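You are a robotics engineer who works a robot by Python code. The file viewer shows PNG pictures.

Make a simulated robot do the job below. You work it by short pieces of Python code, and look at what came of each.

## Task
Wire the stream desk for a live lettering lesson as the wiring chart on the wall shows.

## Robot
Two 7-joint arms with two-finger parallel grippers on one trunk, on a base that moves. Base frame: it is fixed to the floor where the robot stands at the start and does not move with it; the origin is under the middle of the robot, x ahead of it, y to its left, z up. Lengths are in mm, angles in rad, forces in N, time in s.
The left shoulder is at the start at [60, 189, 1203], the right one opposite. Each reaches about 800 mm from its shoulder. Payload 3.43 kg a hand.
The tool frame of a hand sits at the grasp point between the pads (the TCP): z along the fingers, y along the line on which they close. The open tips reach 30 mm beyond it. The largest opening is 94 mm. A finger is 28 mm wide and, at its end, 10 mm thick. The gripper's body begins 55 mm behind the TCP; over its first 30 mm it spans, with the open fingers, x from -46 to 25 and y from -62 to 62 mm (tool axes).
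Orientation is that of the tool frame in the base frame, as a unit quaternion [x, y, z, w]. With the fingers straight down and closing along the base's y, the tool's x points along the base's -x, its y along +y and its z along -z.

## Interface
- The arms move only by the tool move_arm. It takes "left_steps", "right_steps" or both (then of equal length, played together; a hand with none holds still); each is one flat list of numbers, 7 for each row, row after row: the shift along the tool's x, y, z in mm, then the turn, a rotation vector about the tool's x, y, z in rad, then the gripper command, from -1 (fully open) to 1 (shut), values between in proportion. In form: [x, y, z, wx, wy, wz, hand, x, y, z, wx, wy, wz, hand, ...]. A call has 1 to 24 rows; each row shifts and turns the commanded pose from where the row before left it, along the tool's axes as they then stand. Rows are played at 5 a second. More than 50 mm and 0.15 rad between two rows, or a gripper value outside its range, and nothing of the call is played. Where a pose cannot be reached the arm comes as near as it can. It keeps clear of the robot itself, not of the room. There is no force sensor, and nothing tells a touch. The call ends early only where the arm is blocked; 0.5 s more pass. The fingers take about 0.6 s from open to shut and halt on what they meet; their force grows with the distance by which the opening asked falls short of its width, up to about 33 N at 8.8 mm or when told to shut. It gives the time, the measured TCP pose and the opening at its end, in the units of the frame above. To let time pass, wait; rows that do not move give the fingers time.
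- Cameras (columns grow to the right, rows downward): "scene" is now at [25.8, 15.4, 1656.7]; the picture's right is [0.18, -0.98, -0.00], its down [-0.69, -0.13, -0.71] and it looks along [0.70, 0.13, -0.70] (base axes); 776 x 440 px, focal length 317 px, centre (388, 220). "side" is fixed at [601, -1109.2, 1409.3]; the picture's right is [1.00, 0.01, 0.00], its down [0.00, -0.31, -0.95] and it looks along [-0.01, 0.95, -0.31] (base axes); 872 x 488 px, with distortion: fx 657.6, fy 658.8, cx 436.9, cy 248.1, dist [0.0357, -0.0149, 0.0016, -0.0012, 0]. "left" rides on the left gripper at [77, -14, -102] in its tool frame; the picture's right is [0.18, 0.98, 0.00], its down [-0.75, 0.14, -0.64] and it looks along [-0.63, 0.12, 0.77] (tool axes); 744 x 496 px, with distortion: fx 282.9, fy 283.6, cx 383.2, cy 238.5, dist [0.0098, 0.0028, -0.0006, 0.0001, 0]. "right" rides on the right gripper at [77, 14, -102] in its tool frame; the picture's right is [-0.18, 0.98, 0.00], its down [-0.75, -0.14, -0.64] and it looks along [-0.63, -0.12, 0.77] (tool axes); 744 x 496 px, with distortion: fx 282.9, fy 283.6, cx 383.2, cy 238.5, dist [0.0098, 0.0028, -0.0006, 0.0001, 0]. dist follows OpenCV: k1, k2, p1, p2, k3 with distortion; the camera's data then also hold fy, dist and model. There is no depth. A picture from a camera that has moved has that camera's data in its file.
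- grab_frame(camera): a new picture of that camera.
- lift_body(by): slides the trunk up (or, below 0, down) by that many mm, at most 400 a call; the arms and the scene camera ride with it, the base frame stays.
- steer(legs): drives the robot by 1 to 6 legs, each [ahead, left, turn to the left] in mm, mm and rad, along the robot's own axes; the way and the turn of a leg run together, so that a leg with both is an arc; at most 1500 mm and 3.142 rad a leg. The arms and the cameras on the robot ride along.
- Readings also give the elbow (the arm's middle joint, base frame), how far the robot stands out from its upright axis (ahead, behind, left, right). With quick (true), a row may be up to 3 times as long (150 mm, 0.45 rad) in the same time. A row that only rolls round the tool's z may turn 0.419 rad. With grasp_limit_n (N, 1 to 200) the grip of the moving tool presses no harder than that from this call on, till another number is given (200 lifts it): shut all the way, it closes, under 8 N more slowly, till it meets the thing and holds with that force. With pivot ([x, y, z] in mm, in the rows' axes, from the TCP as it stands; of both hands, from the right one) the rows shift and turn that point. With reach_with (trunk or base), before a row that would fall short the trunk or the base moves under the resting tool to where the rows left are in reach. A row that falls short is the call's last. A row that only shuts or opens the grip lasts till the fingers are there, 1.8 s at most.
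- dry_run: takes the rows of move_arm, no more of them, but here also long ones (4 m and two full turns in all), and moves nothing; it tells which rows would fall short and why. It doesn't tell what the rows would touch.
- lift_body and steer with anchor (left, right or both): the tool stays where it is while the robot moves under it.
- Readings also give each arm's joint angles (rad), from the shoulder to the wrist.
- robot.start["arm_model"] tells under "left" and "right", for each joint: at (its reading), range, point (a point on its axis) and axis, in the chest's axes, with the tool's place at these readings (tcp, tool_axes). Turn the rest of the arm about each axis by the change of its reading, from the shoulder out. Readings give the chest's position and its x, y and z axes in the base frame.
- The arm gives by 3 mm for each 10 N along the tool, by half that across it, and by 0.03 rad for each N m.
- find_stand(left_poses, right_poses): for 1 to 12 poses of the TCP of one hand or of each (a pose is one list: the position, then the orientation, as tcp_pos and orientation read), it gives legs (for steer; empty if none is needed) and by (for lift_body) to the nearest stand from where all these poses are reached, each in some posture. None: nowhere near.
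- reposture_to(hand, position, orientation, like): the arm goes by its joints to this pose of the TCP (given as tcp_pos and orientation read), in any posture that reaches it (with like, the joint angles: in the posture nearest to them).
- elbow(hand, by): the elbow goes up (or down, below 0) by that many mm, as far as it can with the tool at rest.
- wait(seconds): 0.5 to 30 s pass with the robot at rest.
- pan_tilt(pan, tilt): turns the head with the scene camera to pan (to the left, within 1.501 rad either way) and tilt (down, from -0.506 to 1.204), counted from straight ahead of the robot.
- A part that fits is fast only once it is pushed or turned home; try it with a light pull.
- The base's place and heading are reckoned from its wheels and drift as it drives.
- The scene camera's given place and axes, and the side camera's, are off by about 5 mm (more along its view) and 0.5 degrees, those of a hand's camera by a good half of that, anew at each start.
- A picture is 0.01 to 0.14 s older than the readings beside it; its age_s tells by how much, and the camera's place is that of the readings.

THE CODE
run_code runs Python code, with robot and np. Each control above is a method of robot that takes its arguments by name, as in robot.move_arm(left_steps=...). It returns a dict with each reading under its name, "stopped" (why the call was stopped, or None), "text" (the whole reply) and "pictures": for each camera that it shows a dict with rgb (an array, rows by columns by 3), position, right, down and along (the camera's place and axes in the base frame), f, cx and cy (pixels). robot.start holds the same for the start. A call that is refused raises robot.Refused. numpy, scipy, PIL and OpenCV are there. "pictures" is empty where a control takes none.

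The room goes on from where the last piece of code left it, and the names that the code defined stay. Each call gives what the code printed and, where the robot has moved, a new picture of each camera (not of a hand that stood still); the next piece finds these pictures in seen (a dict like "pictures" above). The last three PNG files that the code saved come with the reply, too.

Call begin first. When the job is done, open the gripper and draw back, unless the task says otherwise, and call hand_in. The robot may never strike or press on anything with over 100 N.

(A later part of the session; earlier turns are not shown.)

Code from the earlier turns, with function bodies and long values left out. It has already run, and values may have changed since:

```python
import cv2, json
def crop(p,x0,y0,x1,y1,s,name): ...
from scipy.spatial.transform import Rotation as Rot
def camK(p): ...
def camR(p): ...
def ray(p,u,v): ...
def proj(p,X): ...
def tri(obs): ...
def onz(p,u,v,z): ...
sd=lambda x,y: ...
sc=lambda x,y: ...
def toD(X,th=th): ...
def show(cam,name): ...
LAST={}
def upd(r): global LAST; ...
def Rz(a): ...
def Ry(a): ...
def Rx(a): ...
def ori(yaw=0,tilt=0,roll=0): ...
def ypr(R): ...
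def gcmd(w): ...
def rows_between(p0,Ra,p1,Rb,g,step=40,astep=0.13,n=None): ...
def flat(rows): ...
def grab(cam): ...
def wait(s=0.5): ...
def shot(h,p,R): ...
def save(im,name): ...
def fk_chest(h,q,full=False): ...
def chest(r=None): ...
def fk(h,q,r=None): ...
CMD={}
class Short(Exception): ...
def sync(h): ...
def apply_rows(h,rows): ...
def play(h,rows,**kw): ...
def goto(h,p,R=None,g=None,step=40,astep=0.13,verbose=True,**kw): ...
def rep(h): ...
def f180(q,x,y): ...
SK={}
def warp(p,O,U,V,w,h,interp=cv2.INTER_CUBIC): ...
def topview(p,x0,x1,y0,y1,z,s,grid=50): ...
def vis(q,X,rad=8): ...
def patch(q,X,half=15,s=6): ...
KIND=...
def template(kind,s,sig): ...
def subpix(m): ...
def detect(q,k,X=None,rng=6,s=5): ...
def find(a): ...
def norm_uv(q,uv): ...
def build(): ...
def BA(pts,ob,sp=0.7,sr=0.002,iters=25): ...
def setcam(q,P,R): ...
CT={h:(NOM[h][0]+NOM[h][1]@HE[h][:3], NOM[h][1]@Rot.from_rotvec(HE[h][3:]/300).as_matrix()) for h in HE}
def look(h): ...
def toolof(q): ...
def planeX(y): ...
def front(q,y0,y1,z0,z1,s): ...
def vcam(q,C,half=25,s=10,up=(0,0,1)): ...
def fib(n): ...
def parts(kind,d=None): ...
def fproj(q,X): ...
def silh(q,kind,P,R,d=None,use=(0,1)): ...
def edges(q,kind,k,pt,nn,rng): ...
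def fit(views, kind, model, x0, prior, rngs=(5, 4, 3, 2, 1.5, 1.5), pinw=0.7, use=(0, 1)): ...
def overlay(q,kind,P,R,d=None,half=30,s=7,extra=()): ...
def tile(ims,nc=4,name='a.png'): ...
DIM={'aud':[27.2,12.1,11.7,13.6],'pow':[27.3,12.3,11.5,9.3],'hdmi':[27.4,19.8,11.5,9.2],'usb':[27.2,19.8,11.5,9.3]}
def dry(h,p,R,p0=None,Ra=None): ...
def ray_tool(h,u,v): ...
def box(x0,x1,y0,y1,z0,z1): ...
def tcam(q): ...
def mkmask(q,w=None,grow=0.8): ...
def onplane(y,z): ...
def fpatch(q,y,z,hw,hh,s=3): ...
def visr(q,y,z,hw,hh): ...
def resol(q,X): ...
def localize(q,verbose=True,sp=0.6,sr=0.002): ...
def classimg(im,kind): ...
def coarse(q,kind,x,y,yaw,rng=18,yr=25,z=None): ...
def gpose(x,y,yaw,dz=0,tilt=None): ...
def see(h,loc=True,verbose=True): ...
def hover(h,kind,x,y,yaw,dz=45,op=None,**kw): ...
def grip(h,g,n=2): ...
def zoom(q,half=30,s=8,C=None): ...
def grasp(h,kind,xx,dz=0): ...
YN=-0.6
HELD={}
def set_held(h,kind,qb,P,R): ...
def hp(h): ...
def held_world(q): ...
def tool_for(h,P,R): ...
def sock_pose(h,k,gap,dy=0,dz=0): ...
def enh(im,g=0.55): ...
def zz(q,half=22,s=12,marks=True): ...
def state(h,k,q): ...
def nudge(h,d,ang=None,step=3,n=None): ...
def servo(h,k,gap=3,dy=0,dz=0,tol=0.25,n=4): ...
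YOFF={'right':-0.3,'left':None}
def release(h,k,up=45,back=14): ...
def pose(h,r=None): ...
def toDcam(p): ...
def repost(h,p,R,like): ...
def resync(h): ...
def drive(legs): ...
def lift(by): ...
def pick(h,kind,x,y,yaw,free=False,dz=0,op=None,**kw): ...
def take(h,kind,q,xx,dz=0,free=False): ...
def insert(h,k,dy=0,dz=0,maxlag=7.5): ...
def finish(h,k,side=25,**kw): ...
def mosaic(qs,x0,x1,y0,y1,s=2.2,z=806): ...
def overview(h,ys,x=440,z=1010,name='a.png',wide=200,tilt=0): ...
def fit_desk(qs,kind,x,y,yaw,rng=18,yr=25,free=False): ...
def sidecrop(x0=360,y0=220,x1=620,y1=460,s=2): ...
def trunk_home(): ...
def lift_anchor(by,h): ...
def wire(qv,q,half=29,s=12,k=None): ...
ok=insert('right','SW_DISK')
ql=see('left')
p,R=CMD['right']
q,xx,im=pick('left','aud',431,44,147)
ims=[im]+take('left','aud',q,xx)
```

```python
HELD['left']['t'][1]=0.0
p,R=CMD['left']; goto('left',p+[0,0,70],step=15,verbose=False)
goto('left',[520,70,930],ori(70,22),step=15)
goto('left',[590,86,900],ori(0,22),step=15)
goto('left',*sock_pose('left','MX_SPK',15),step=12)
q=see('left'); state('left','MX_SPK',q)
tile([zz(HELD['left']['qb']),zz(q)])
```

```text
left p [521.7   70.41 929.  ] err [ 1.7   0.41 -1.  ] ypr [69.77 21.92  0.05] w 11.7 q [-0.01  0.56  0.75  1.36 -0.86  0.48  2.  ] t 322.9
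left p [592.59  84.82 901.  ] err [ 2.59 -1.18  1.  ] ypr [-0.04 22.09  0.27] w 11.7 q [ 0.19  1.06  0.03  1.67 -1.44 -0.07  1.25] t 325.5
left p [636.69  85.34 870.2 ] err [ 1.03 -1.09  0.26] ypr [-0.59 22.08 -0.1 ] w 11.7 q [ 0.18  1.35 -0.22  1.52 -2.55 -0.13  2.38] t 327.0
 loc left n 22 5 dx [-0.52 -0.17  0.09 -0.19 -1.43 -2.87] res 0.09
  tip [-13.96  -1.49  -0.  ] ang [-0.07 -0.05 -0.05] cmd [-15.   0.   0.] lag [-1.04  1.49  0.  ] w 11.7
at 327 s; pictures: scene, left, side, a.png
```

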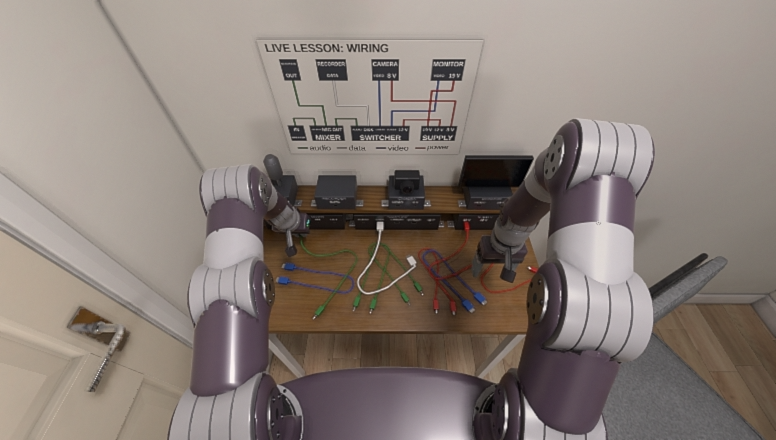

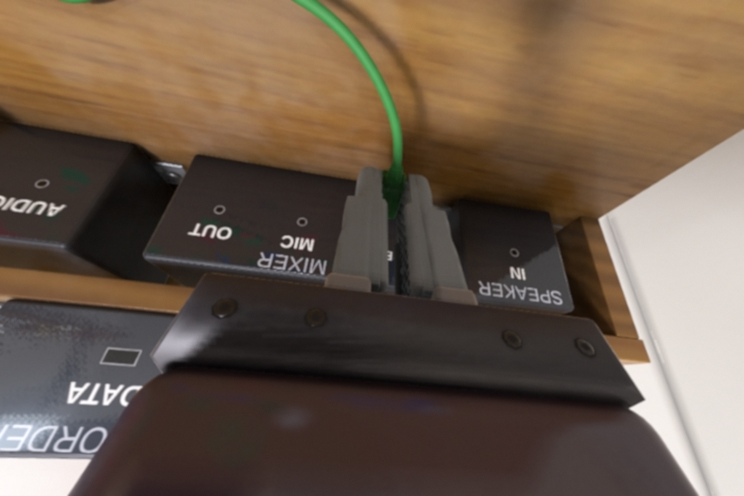

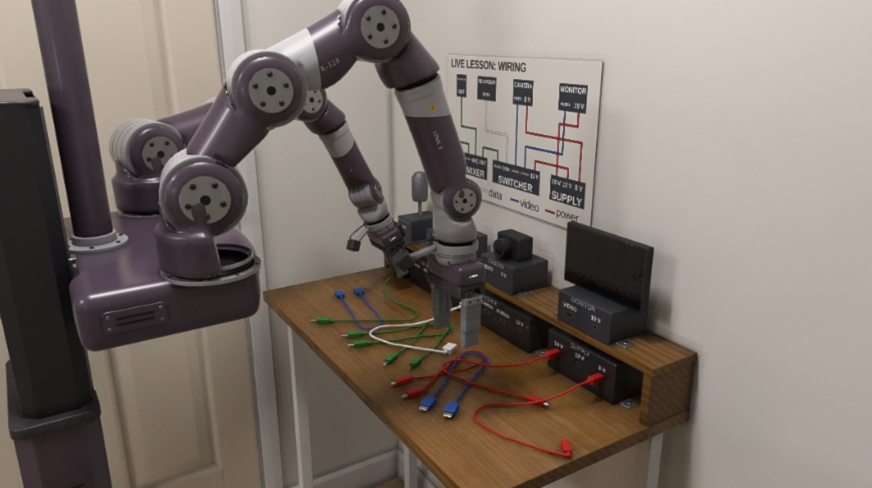

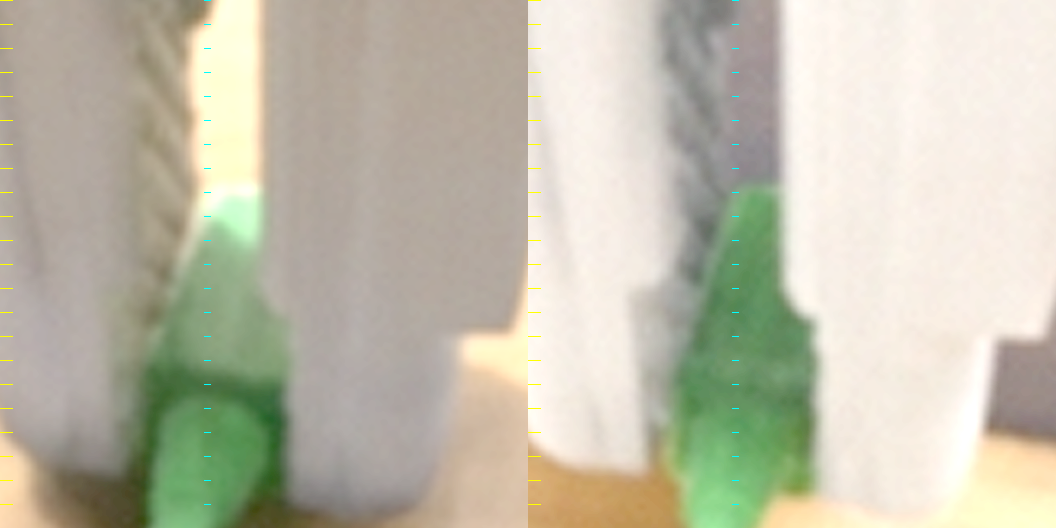

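```python
def unflip(h,p,R):
    q=np.array(LAST[h+'_joint angles']); like=[q[0],1.0,0.2,1.3,0,0.4,0]
    return repost(h,p,R,like)
goto('left',[580,86,910],step=15,verbose=False)
unflip('left',[580,86,915],ori(0,8))
def approach(h,k,gap=15):
    p,R=sock_pose(h,k,gap); y=ypr(R)
    goto(h,p+[-25,0,15],ori(y[0],y[1]-8),step=15,verbose=False); goto(h,p,R,step=10)
approach('left','MX_SPK')
if abs(LAST['left_joint angles'][4])<2: tile(finish('left','MX_SPK'))
```

```text
Traceback (most recent call last):
  File "code46", line 6, in <module>
    unflip('left',[580,86,915],ori(0,8))
    ~~~~~~^^^^^^^^^^^^^^^^^^^^^^^^^^^^^^
  File "code46", line 4, in unflip
    return repost(h,p,R,like)
  File "code28", line 12, in repost
    r=upd(robot.reposture_to(hand=h,position=[float(x) for x in RD@(np.array(p,float)-OD)],orientation=[float(x) for x in Rot.from_matrix(RD@R).as_quat()],like=[float(x) for x in like]))
          ~~~~~~~~~~~~~~~~~~^^^^^^^^^^^^^^^^^^^^^^^^^^^^^^^^^^^^^^^^^^^^^^^^^^^^^^^^^^^^^^^^^^^^^^^^^^^^^^^^^^^^^^^^^^^^^^^^^^^^^^^^^^^^^^^^^^^^^^^^^^^^^^^^^^^^^^^^^^^^^^^^^^^^^^^^^^^^^
Refused: it found no way there; nothing moved
at 329 s; pictures: scene, left, side
```

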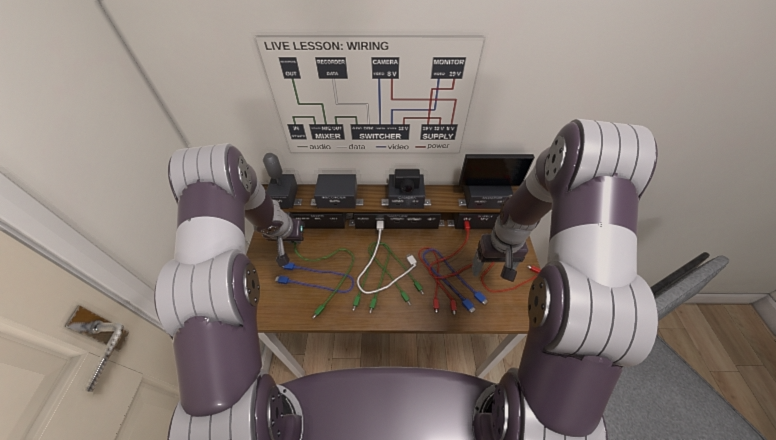

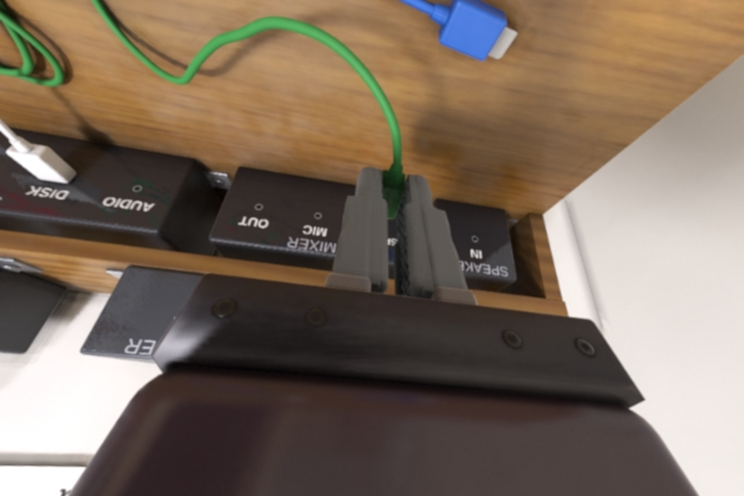

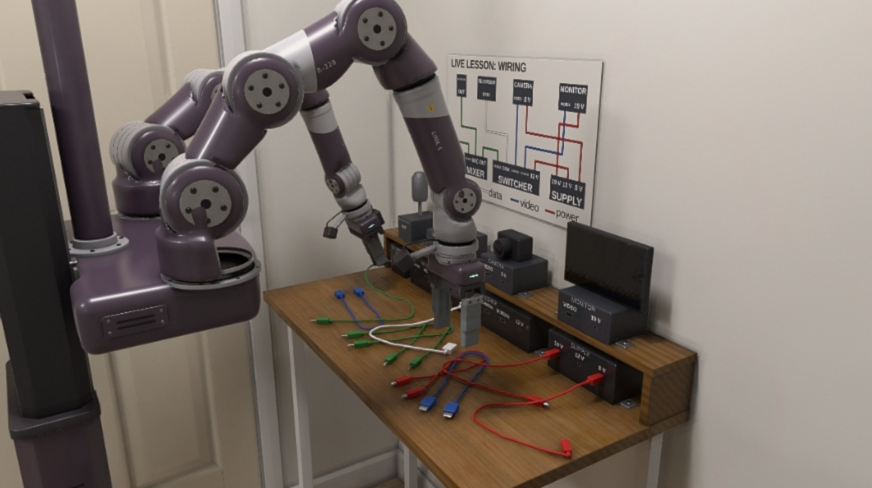

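```python
rep('left')
goto('left',[565,80,915],ori(45,22),step=15)
goto('left',[575,86,915],ori(20,5),step=15)
def approach(h,k,gap=15):
    p,R=sock_pose(h,k,gap); y=ypr(R)
    goto(h,p+[-30,0,15],ori(y[0],y[1]-12),step=15); goto(h,p,R,step=10)
approach('left','MX_SPK')
if abs(LAST['left_joint angles'][4])<2: tile(finish('left','MX_SPK'))
```

```text
left p [581.4   86.17 909.8 ] err [ 1.4   0.17 -0.2 ] ypr [-0.54 22.24 -0.03] w 11.7 q [ 0.2   0.96  0.14  1.68 -1.42 -0.08  1.22] t 329.1
left p [566.63  78.4  915.7 ] err [ 1.63 -1.6   0.7 ] ypr [45.11 21.88  0.02] w 11.7 q [ 0.05  0.68  0.68  1.31 -0.95  0.31  1.62] t 330.9
left p [575.5   86.09 915.5 ] err [0.5  0.09 0.5 ] ypr [20.05  5.07 -0.11] w 11.7 q [ 0.16  0.99  0.16  1.41 -0.03  0.49  0.21] t 332.5
left p [606.56  86.43 884.2 ] err [ 0.9  -0.   -0.74] ypr [-0.58 10.42  0.06] w 11.7 q [ 0.17  1.1   0.16  1.3   0.09  0.41 -0.27] t 333.4
left p [636.13  86.3  868.5 ] err [ 0.47 -0.13 -1.44] ypr [-0.65 22.04  0.17] w 11.7 q [ 0.18  1.1   0.26  1.25  0.43  0.17 -0.6 ] t 334.6
 loc left n 20 5 dx [ 0.37 -1.32  0.03 -0.48 -0.92 -2.27] res 0.06
  tip [-14.23  -2.21  -0.71] ang [ 0.07  0.14 -0.19] cmd [-15.   0.  -0.] lag [-0.77  2.21  0.71] w 11.7
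  tip [-3.37  0.29 -0.11] ang [ 0.07  0.24 -0.19] cmd [-3.77  2.21  0.71] lag [-0.4   1.93  0.82] w 11.7
  tip [-3.41  0.27 -0.11] ang [ 0.06  0.24 -0.2 ] cmd [-3.4   1.93  0.82] lag [0.01 1.65 0.93] w 11.7
  tip [-2.4  -0.3  -0.16] ang [ 0.07  0.24 -0.19] cmd [-2.99  1.65  0.93] lag [-0.6   1.95  1.1 ] w 11.7
  tip [-2.4  -0.3  -0.16] ang [ 0.07  0.24 -0.19] cmd [-2.99  1.65  0.93] lag [-0.6   1.95  1.1 ] w 11.7
  tip [ 1.61 -0.29  0.48] ang [ 0.04  0.43 -0.21] cmd [2.9  1.65 0.93] lag [1.29 1.94 0.45] w 11.7
  tip [ 4.08 -0.31  0.55] ang [ 0.02  0.18 -0.09] cmd [5.4  1.65 0.93] lag [1.32 1.97 0.39] w 11.7
  tip [ 5.37 -0.31  0.53] ang [ 0.    0.31 -0.1 ] cmd [7.9  1.64 1.3 ] lag [2.53 1.95 0.77] w 11.7
  tip [ 6.24 -0.33  0.52] ang [ 0.02  0.51 -0.09] cmd [9.9  1.64 1.31] lag [3.67 1.97 0.79] w 11.7
  tip [ 6.82 -0.34  0.53] ang [-0.03  0.62 -0.  ] cmd [11.9   1.63  1.23] lag [5.09 1.97 0.7 ] w 11.7
  tip [10.17 -0.34  0.61] ang [ 0.01  0.64 -0.1 ] cmd [13.9   1.62  1.11] lag [3.74 1.96 0.5 ] w 11.7
  tip [11.25 -0.33  0.65] ang [ 0.01  0.6  -0.11] cmd [15.9   1.61  1.23] lag [4.65 1.94 0.58] w 11.7
  tip [11.39 -0.33  0.64] ang [-0.05  0.86 -0.01] cmd [17.9   1.62  1.23] lag [6.52 1.94 0.59] w 11.7
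  tip [11.46 -0.33  0.6 ] ang [-0.04  1.1  -0.06] cmd [19.9   1.62  1.08] lag [8.45 1.96 0.48] w 11.7
  tip [11.26 -0.34  0.74] ang [ 0.05 -0.11 -0.06] cmd [9.06 1.62 1.08] lag [-2.21  1.96  0.35] w 11.7
pull test: moved 0.19
 loc left n 15 2 dx [-0.35 -0.87 -0.46  0.52  0.12 -3.7 ] res 0.08
OK True
at 356 s; pictures: scene, left, side, a.png
```

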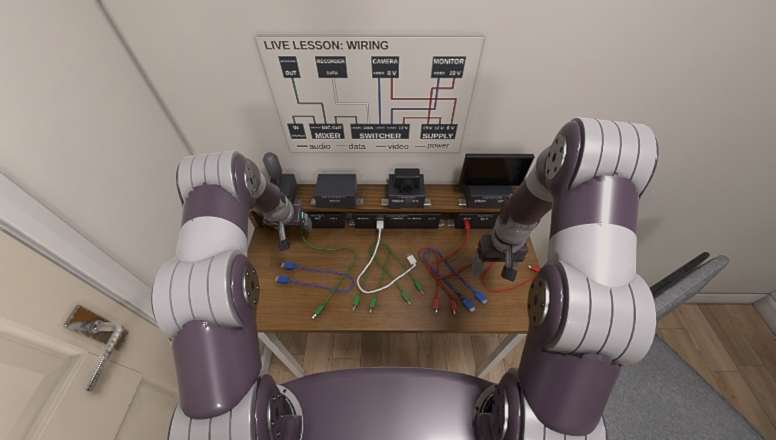

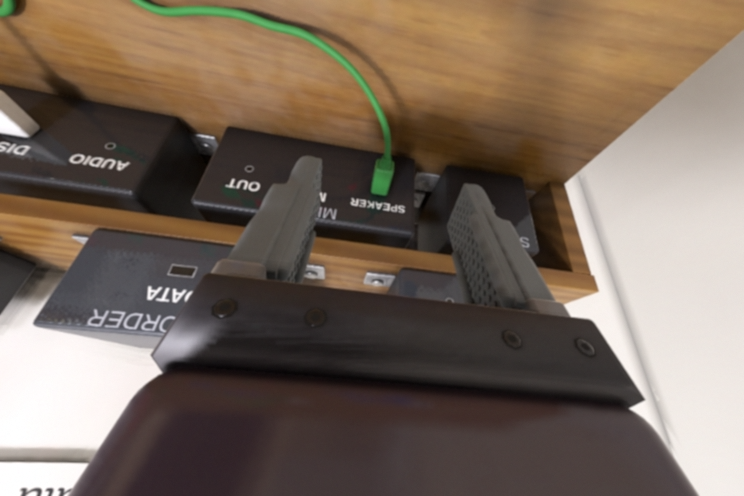

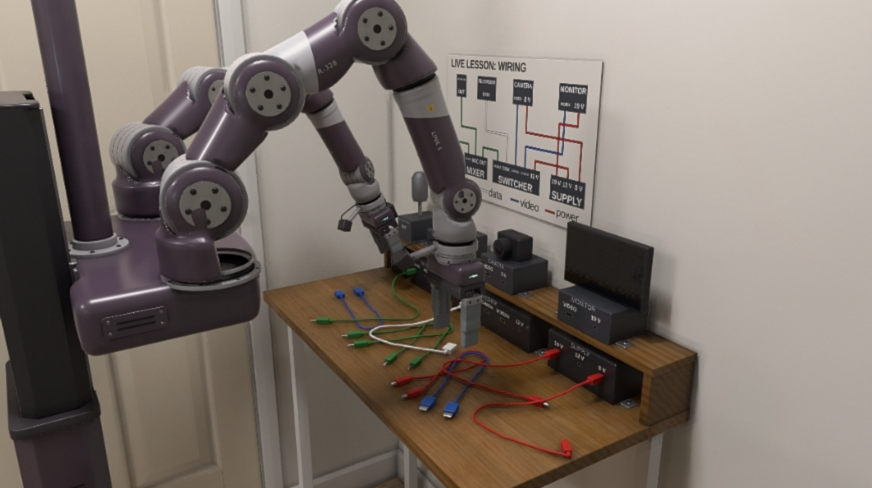

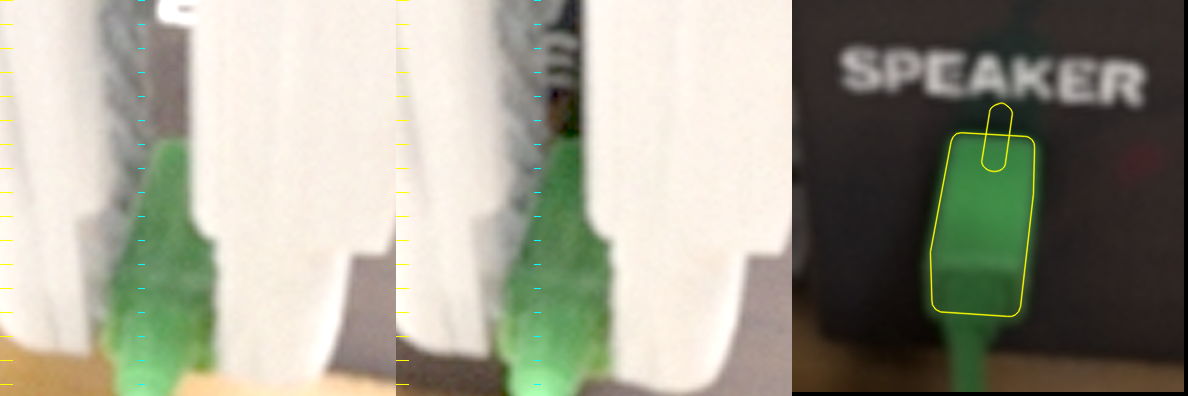

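```python
YOFF['left']=0.2
def state(h,k,q,pr=True):
    P,R=held_world(q); tip=P+R[:,0]*DIM[KIND[k]][3]; e=Rz(YN).T@(tip-SK[k])
    ang=Rot.from_matrix(Rz(YN).T@R).as_rotvec()
    pc,Rc=CMD[h]; tc=pc+Rc@(HELD[h]['t']+HELD[h]['R'][:,0]*DIM[KIND[k]][3]); ec=Rz(YN).T@(tc-SK[k])
    return e,ang,ec
def insert(h,k,dy=0,dz=0,maxlag=7.2):
    Lp=DIM[KIND[k]][3]
    q,e=servo(h,k,gap=3.5,dy=dy,dz=dz,tol=0.3); _,ang,ec=state(h,k,q); base=ec-e; HELD[h]['base']=base; HELD[h]['q0']=q
    print(' start',e,np.degrees(ang),'base',base)
    nudge(h,[-e[0]+3.5,0,0],step=2); prev=None; ok=False; click=False; log=[]
    for i in range(14):
        q=see(h,verbose=False); e,ang,ec=state(h,k,q); lag=ec-e-base; log.append('%.1f/%.1f'%(e[0],lag[0]))
        if prev is not None and e[0]-prev>2.4 and e[0]>Lp-4.5: click=True
        if prev is not None and (click or e[0]>Lp-1.5) and e[0]-prev<0.3 and lag[0]>4.5: ok=True;break
        if lag[0]>maxlag or (lag[0]>3.6 and e[0]<1.0): print('BLOCKED'); break
        d=np.array([1.5 if click else 2.0 if lag[0]>2.5 else 2.5,0,0])
        if e[0]>2.0: d[1]=-0.7*lag[1]; d[2]=-0.7*(lag[2]+0.1*max(lag[0],0))
        prev=e[0]; nudge(h,d,step=1.2)
    HELD[h]['q1']=q; print(' depth/lag',' '.join(log),'end',e,'click',click)
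    if not ok:
        nudge(h,[-max(lag[0]-0.5,0),0,0],step=2); return False
    d0=e[0]; nudge(h,[-lag[0]-1.8,0,0],step=2); q=see(h,verbose=False); e,_,ec=state(h,k,q)
    nudge(h,[2.3,0,0],step=2)
    print(' pull test: moved',round(d0-e[0],2)); return d0-e[0]<0.5
goto('left',[560,70,930],ori(10,5),verbose=False)
goto('left',[450,20,920],ori(80,10),g=gcmd(36),verbose=False)
q,xx,im=pick('left','aud',396,11,148)
ims=[im]+take('left','aud',q,xx)
tile(ims)
```

```text
left p [420.24  -4.9  880.  ] err [ 0.92 -1.33 -0.6 ] ypr [148.16  22.15  -0.04] w 35.8 q [-0.12  0.79  0.6   1.43 -0.25  0.69  2.93] t 362.5
 plug aud [392.53  11.61 145.97  -0.02  -0.04   0.34] e 0.25 n 130 coarse 0.89
 at bottom [-0.82  0.36 -0.02]
 plug aud [393.45  10.65 146.15  -0.04   0.04   0.5 ] e 0.38 n 133 coarse 0.64
 held [-12.86   0.03  35.83] pitch 0.08
 w 11.7
at 367 s; pictures: scene, left, side, a.png
```

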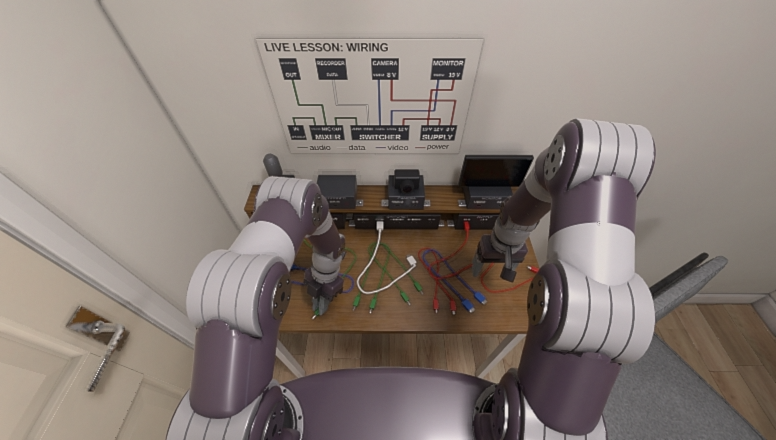

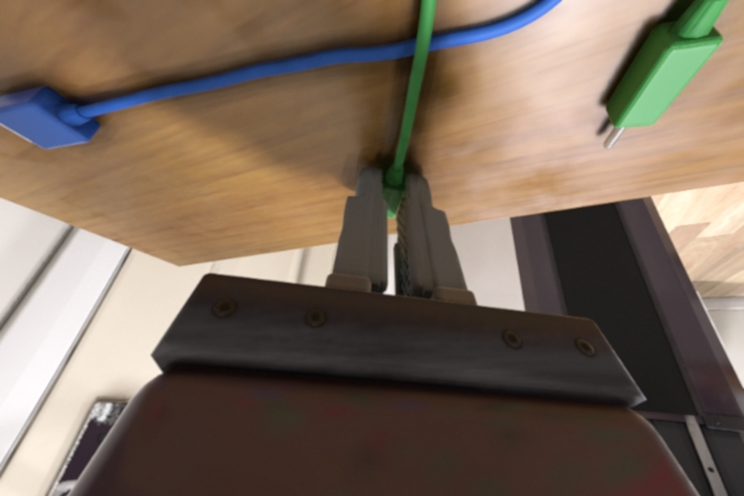

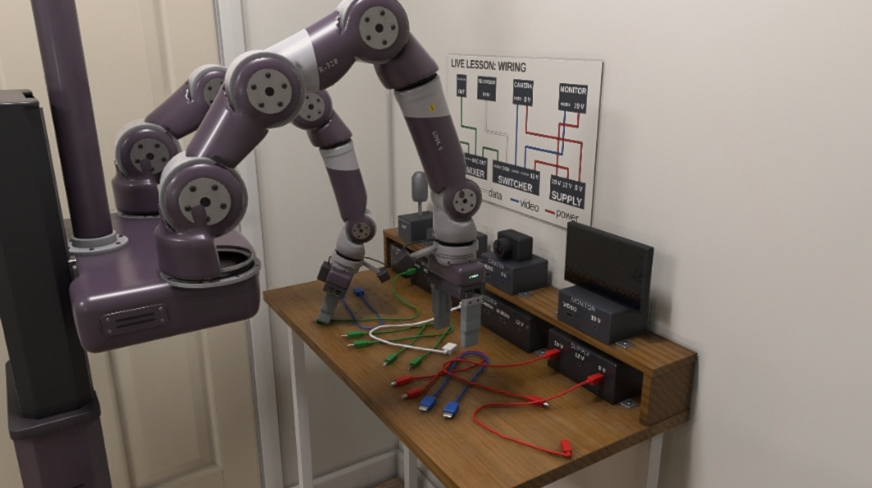

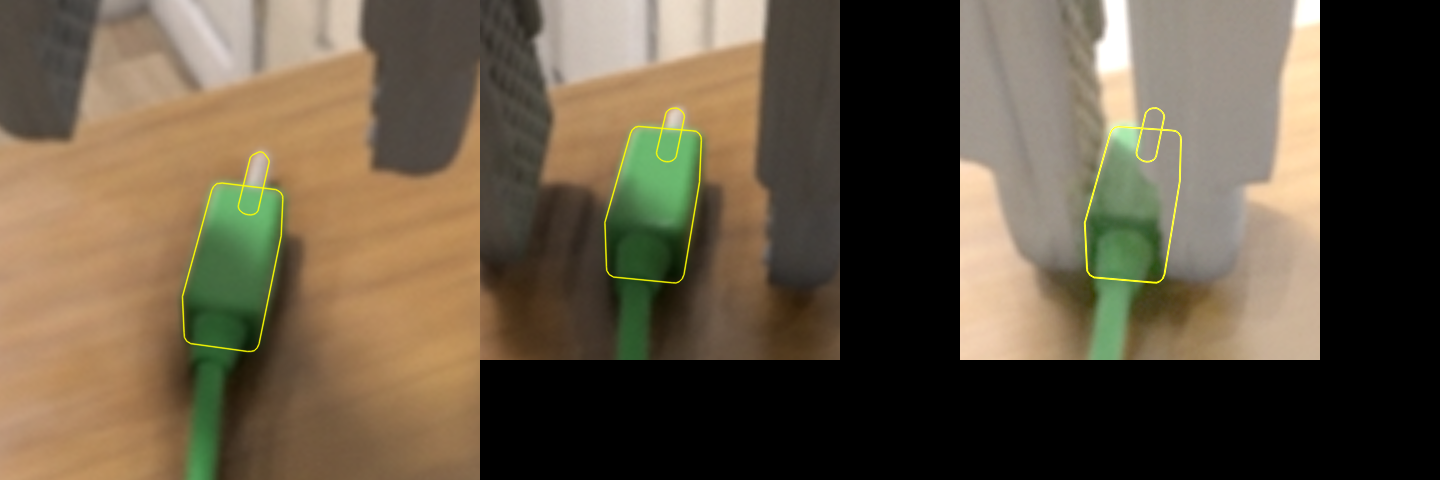

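```python
RAYB={'left':1.5,'right':0.3}
def ray_bias(h,b=None):
    d=HELD[h]['t']-CT[h][0]; d[1]=0; HELD[h]['t']=HELD[h]['t']+d/np.linalg.norm(d)*(RAYB[h] if b is None else b)
ray_bias('left')
p,R=CMD['left']; goto('left',p+[0,0,70],step=15,verbose=False)
goto('left',[500,110,930],ori(70,12),step=15,verbose=False)
goto('left',[570,175,910],ori(10,8),step=15)
approach('left','SPK_IN')
if abs(LAST['left_joint angles'][4])<2: tile(finish('left','SPK_IN'))
```

```text
left p [570.66 174.5  910.6 ] err [ 0.66 -0.5   0.6 ] ypr [10.18  8.03  0.01] w 11.7 q [ 0.36  1.01  0.19  1.34  0.06  0.46 -0.23] t 373.6
left p [606.35 181.72 887.4 ] err [-0.08  0.6   1.  ] ypr [-0.57  9.98  0.19] w 11.7 q [ 0.36  1.18  0.13  1.13  0.12  0.53 -0.47] t 374.8
left p [636.98 181.03 870.4 ] err [ 0.55 -0.1  -1.  ] ypr [-0.53 21.82  0.21] w 11.7 q [ 0.36  1.19  0.22  1.1   0.47  0.3  -0.8 ] t 376.1
 loc left n 13 2 dx [-0.49 -1.81  0.28  1.51 -1.95 -0.89] res 0.07
 start [-2.29 -0.68  0.04] [ 0.25  0.04 -0.03] base [-0.7   2.2  -0.27]
 depth/lag 1.7/1.8 4.9/1.1 5.5/3.0 6.9/3.6 7.6/4.9 10.6/3.9 11.3/4.7 11.8/5.7 11.9/7.1 end [11.87 -0.12  0.42] click True
 pull test: moved -0.05
 loc left n 19 2 dx [ 0.1  -1.03  0.07  1.28 -1.25 -2.07] res 0.05
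OK True
at 397 s; pictures: scene, left, side, a.png
```

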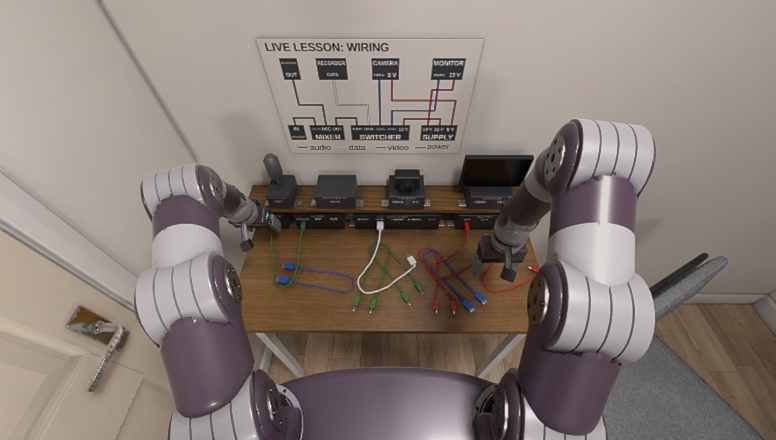

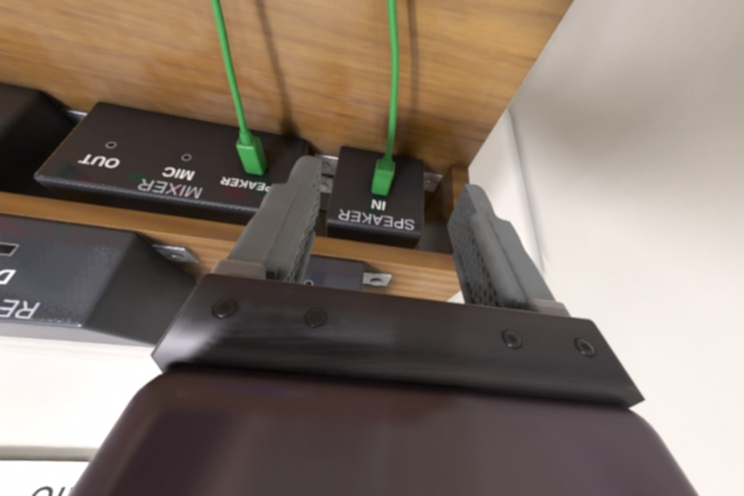

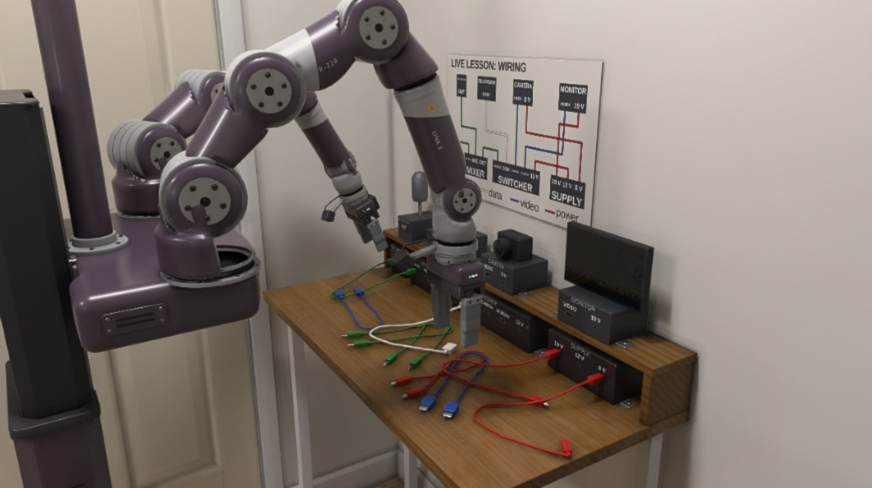

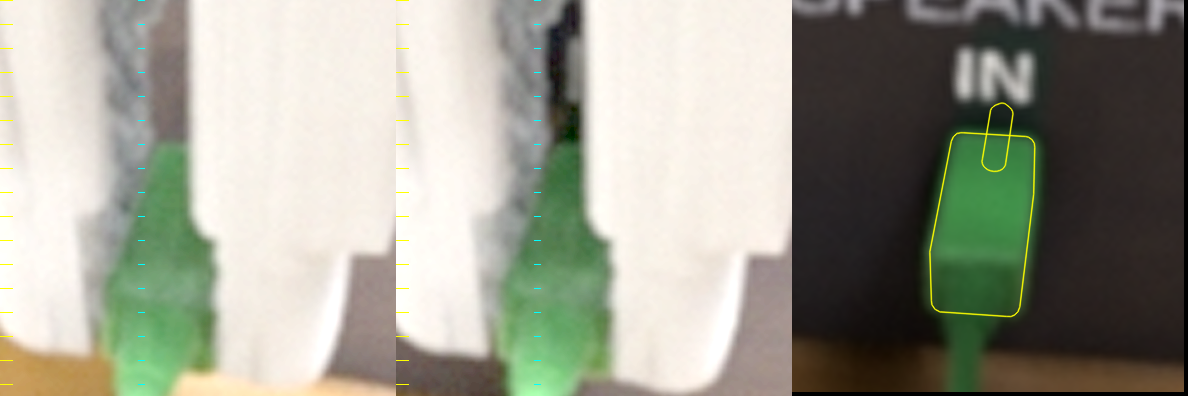

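```python
RAYB['left']=2.5
p,R=CMD['left']; goto('left',p+[-40,-20,60],ori(0,8),verbose=False)
OV=overview('left',[60,-130])
```

```text
at 402 s; pictures: scene, left, side, a.png
```

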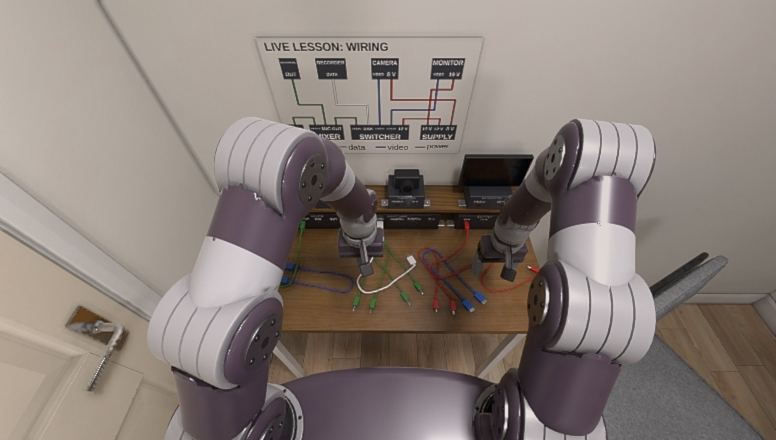

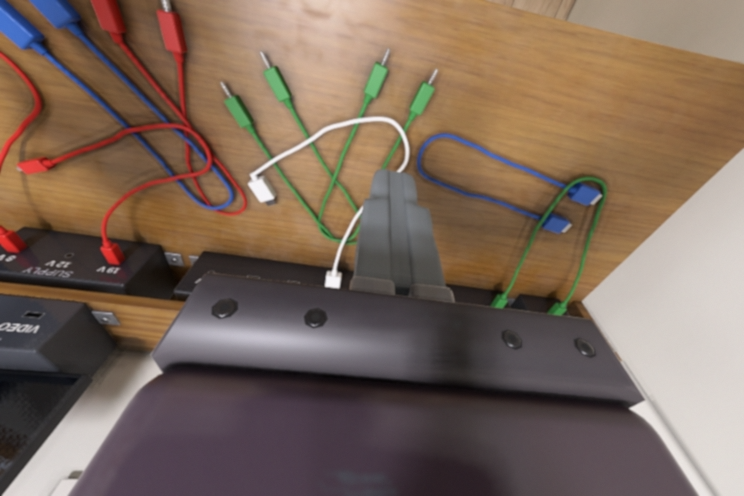

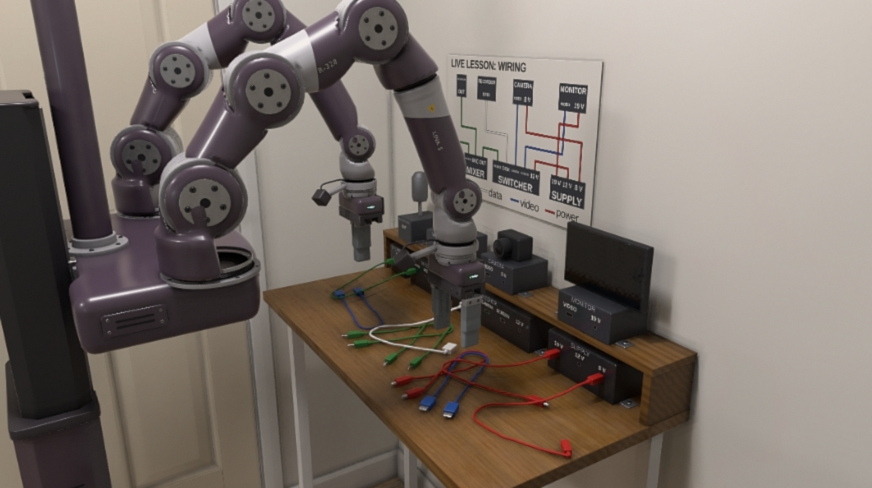

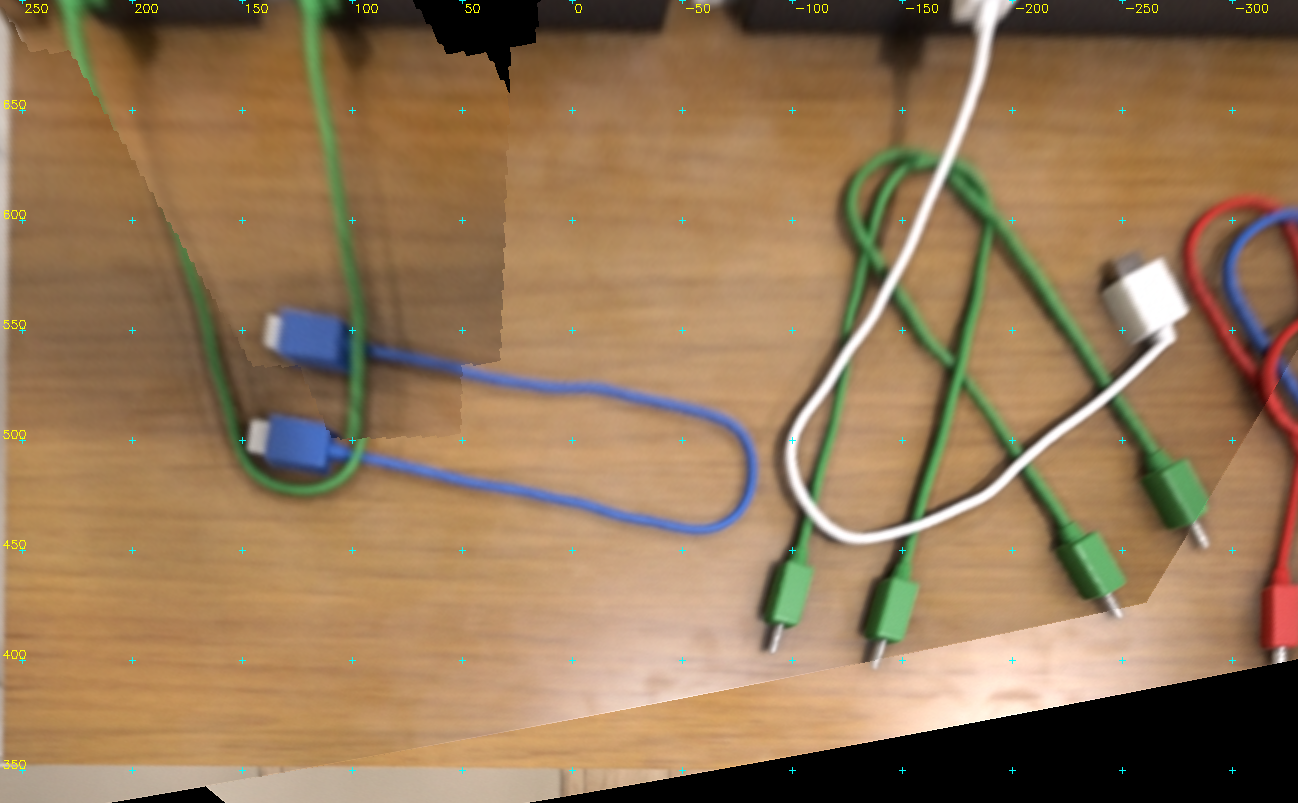

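```python
goto('right',[430,-530,1020],ori(0,0),verbose=False)
goto('left',[460,-190,930],ori(-80,10),g=gcmd(36),verbose=False)
print(dry('left',*gpose(431,-243,-150,45)))
q,xx,im=pick('left','aud',431,-243,-150)
ims=[im]+take('left','aud',q,xx); ray_bias('left')
p,R=CMD['left']; goto('left',p+[-5,0,70],step=15,verbose=False)
goto('left',[440,-215,1000],ori(-110,18),step=12)
goto('left',[450,-190,1100],ori(-70,18),step=12)
tile(ims+[sidecrop(300,200,560,420)])
```

```text
every row is in reach
left p [ 454.85 -229.62  880.8 ] err [ 0.03 -0.37  0.2 ] ypr [-149.86   22.03   -0.32] w 36.0 q [-0.43  0.98  0.48  1.11  0.41  0.85 -2.51] t 409.1
 plug aud [ 431.77 -243.   -149.93   -0.03   -0.28    0.14] e 0.30 n 135 coarse 0.88
 at bottom [ 0.44 -0.56 -0.44]
 plug aud [ 433.29 -242.67 -149.43   -0.07   -0.23    0.86] e 0.37 n 130 coarse 0.61
 held [-13.76  -0.2   35.76] pitch -0.17
 w 11.9
left p [ 440.47 -214.7   999.9 ] err [ 0.47  0.3  -0.1 ] ypr [-110.1    17.98    0.31] w 11.9 q [-0.41  0.45  0.57  1.55  0.56  0.62 -1.98] t 417.7
left p [ 449.81 -189.14 1100.7 ] err [-0.19  0.86  0.7 ] ypr [-69.67  18.23   0.19] w 11.9 q [-0.38  0.18  0.45  1.78  0.45  0.56 -1.21] t 420.0
at 420 s; pictures: scene, right, left, side
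```

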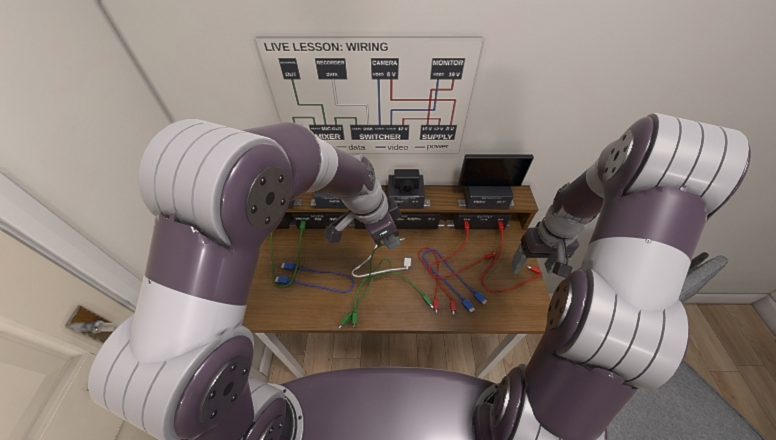

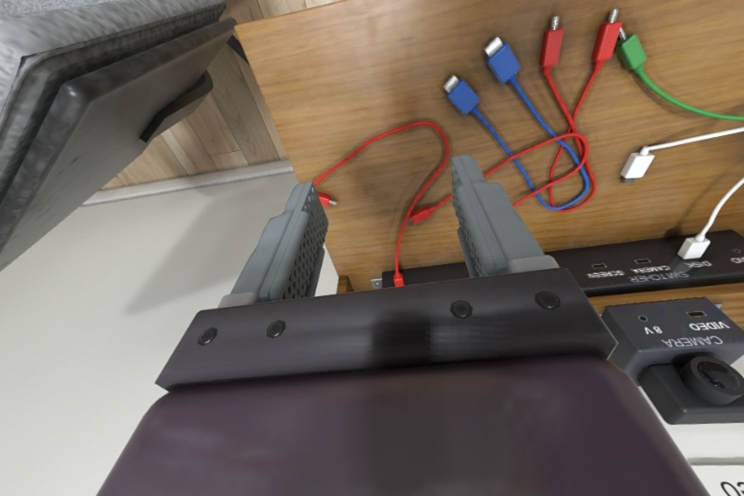

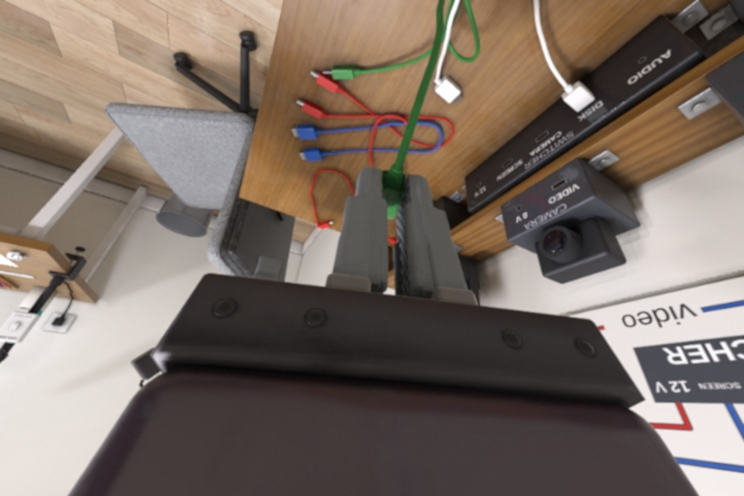

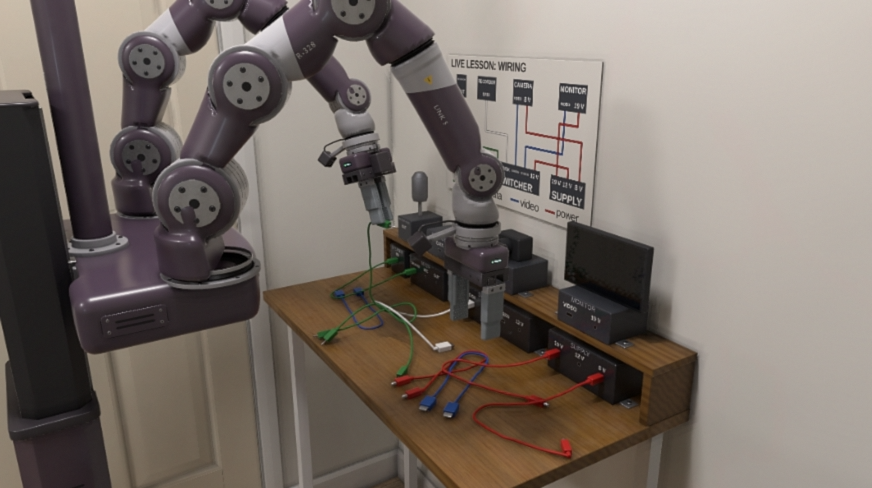

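```python
s=grab('side'); c=grab('scene')
tile([cv2.resize(s['rgb'][230:400,290:490],None,fx=4.5,fy=4.5,interpolation=cv2.INTER_CUBIC),cv2.resize(c['rgb'][215:345,310:460],None,fx=6,fy=6,interpolation=cv2.INTER_CUBIC)],name='b.png')
for u,v in[(343,324),(356,318),(428,300)]: print(onz(c,u,v,807))
```

```text
[365.88 -65.84 807.  ]
[382.49 -99.88 807.  ]
[ 434.83 -300.58  807.  ]
at 420 s; pictures: b.png
```

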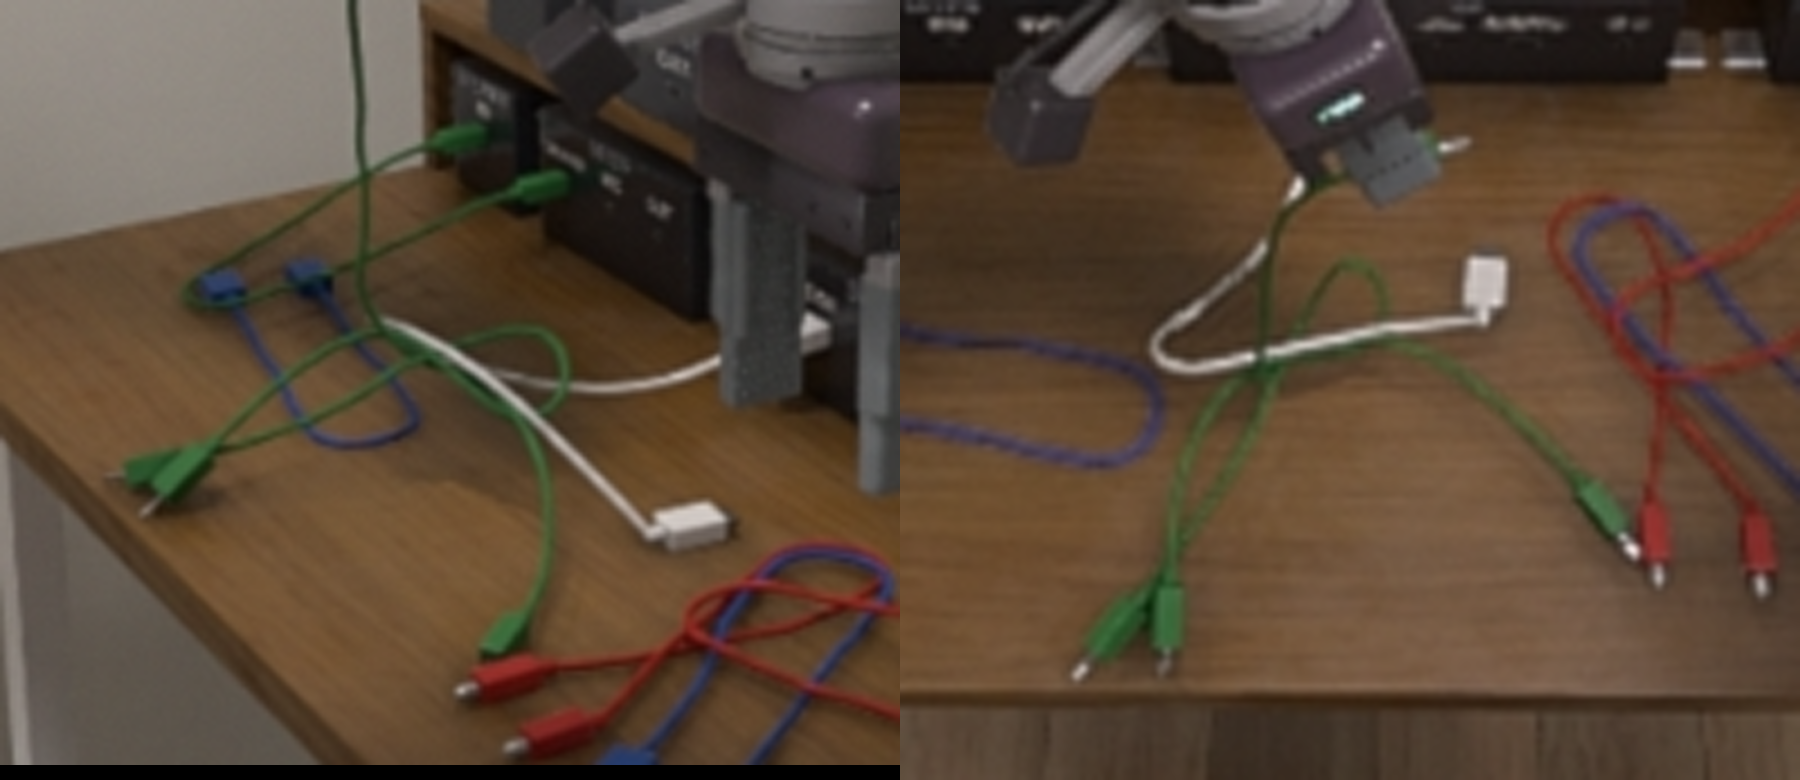

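```python
def sc2():
    s=grab('side'); c=grab('scene')
    return np.vstack([cv2.resize(s['rgb'][200:400,290:490],None,fx=2.4,fy=2.4,interpolation=cv2.INTER_CUBIC),cv2.resize(c['rgb'][215:355,300:460],None,fx=3,fy=3,interpolation=cv2.INTER_CUBIC)])
ims=[]
goto('left',[510,-195,1130],ori(-55,18),step=10); ims.append(sc2())
goto('left',[530,-200,1180],ori(-40,20),step=10); ims.append(sc2())
lift(50); ims.append(sc2())
tile(ims)
```

```text
left p [ 511.02 -195.89 1131.3 ] err [ 1.02 -0.89  1.3 ] ypr [-54.81  17.9    0.13] w 11.9 q [-0.37  0.31  0.33  1.6   0.28  0.66 -0.79] t 422.3
left p [ 530.91 -199.83 1180.4 ] err [0.91 0.17 0.4 ] ypr [-39.85  19.84   0.11] w 11.9 q [-0.39  0.3   0.25  1.54  0.15  0.73 -0.41] t 424.1
None [-830.0, 160.0]
at 427 s; pictures: scene, right, left, side, a.png
```

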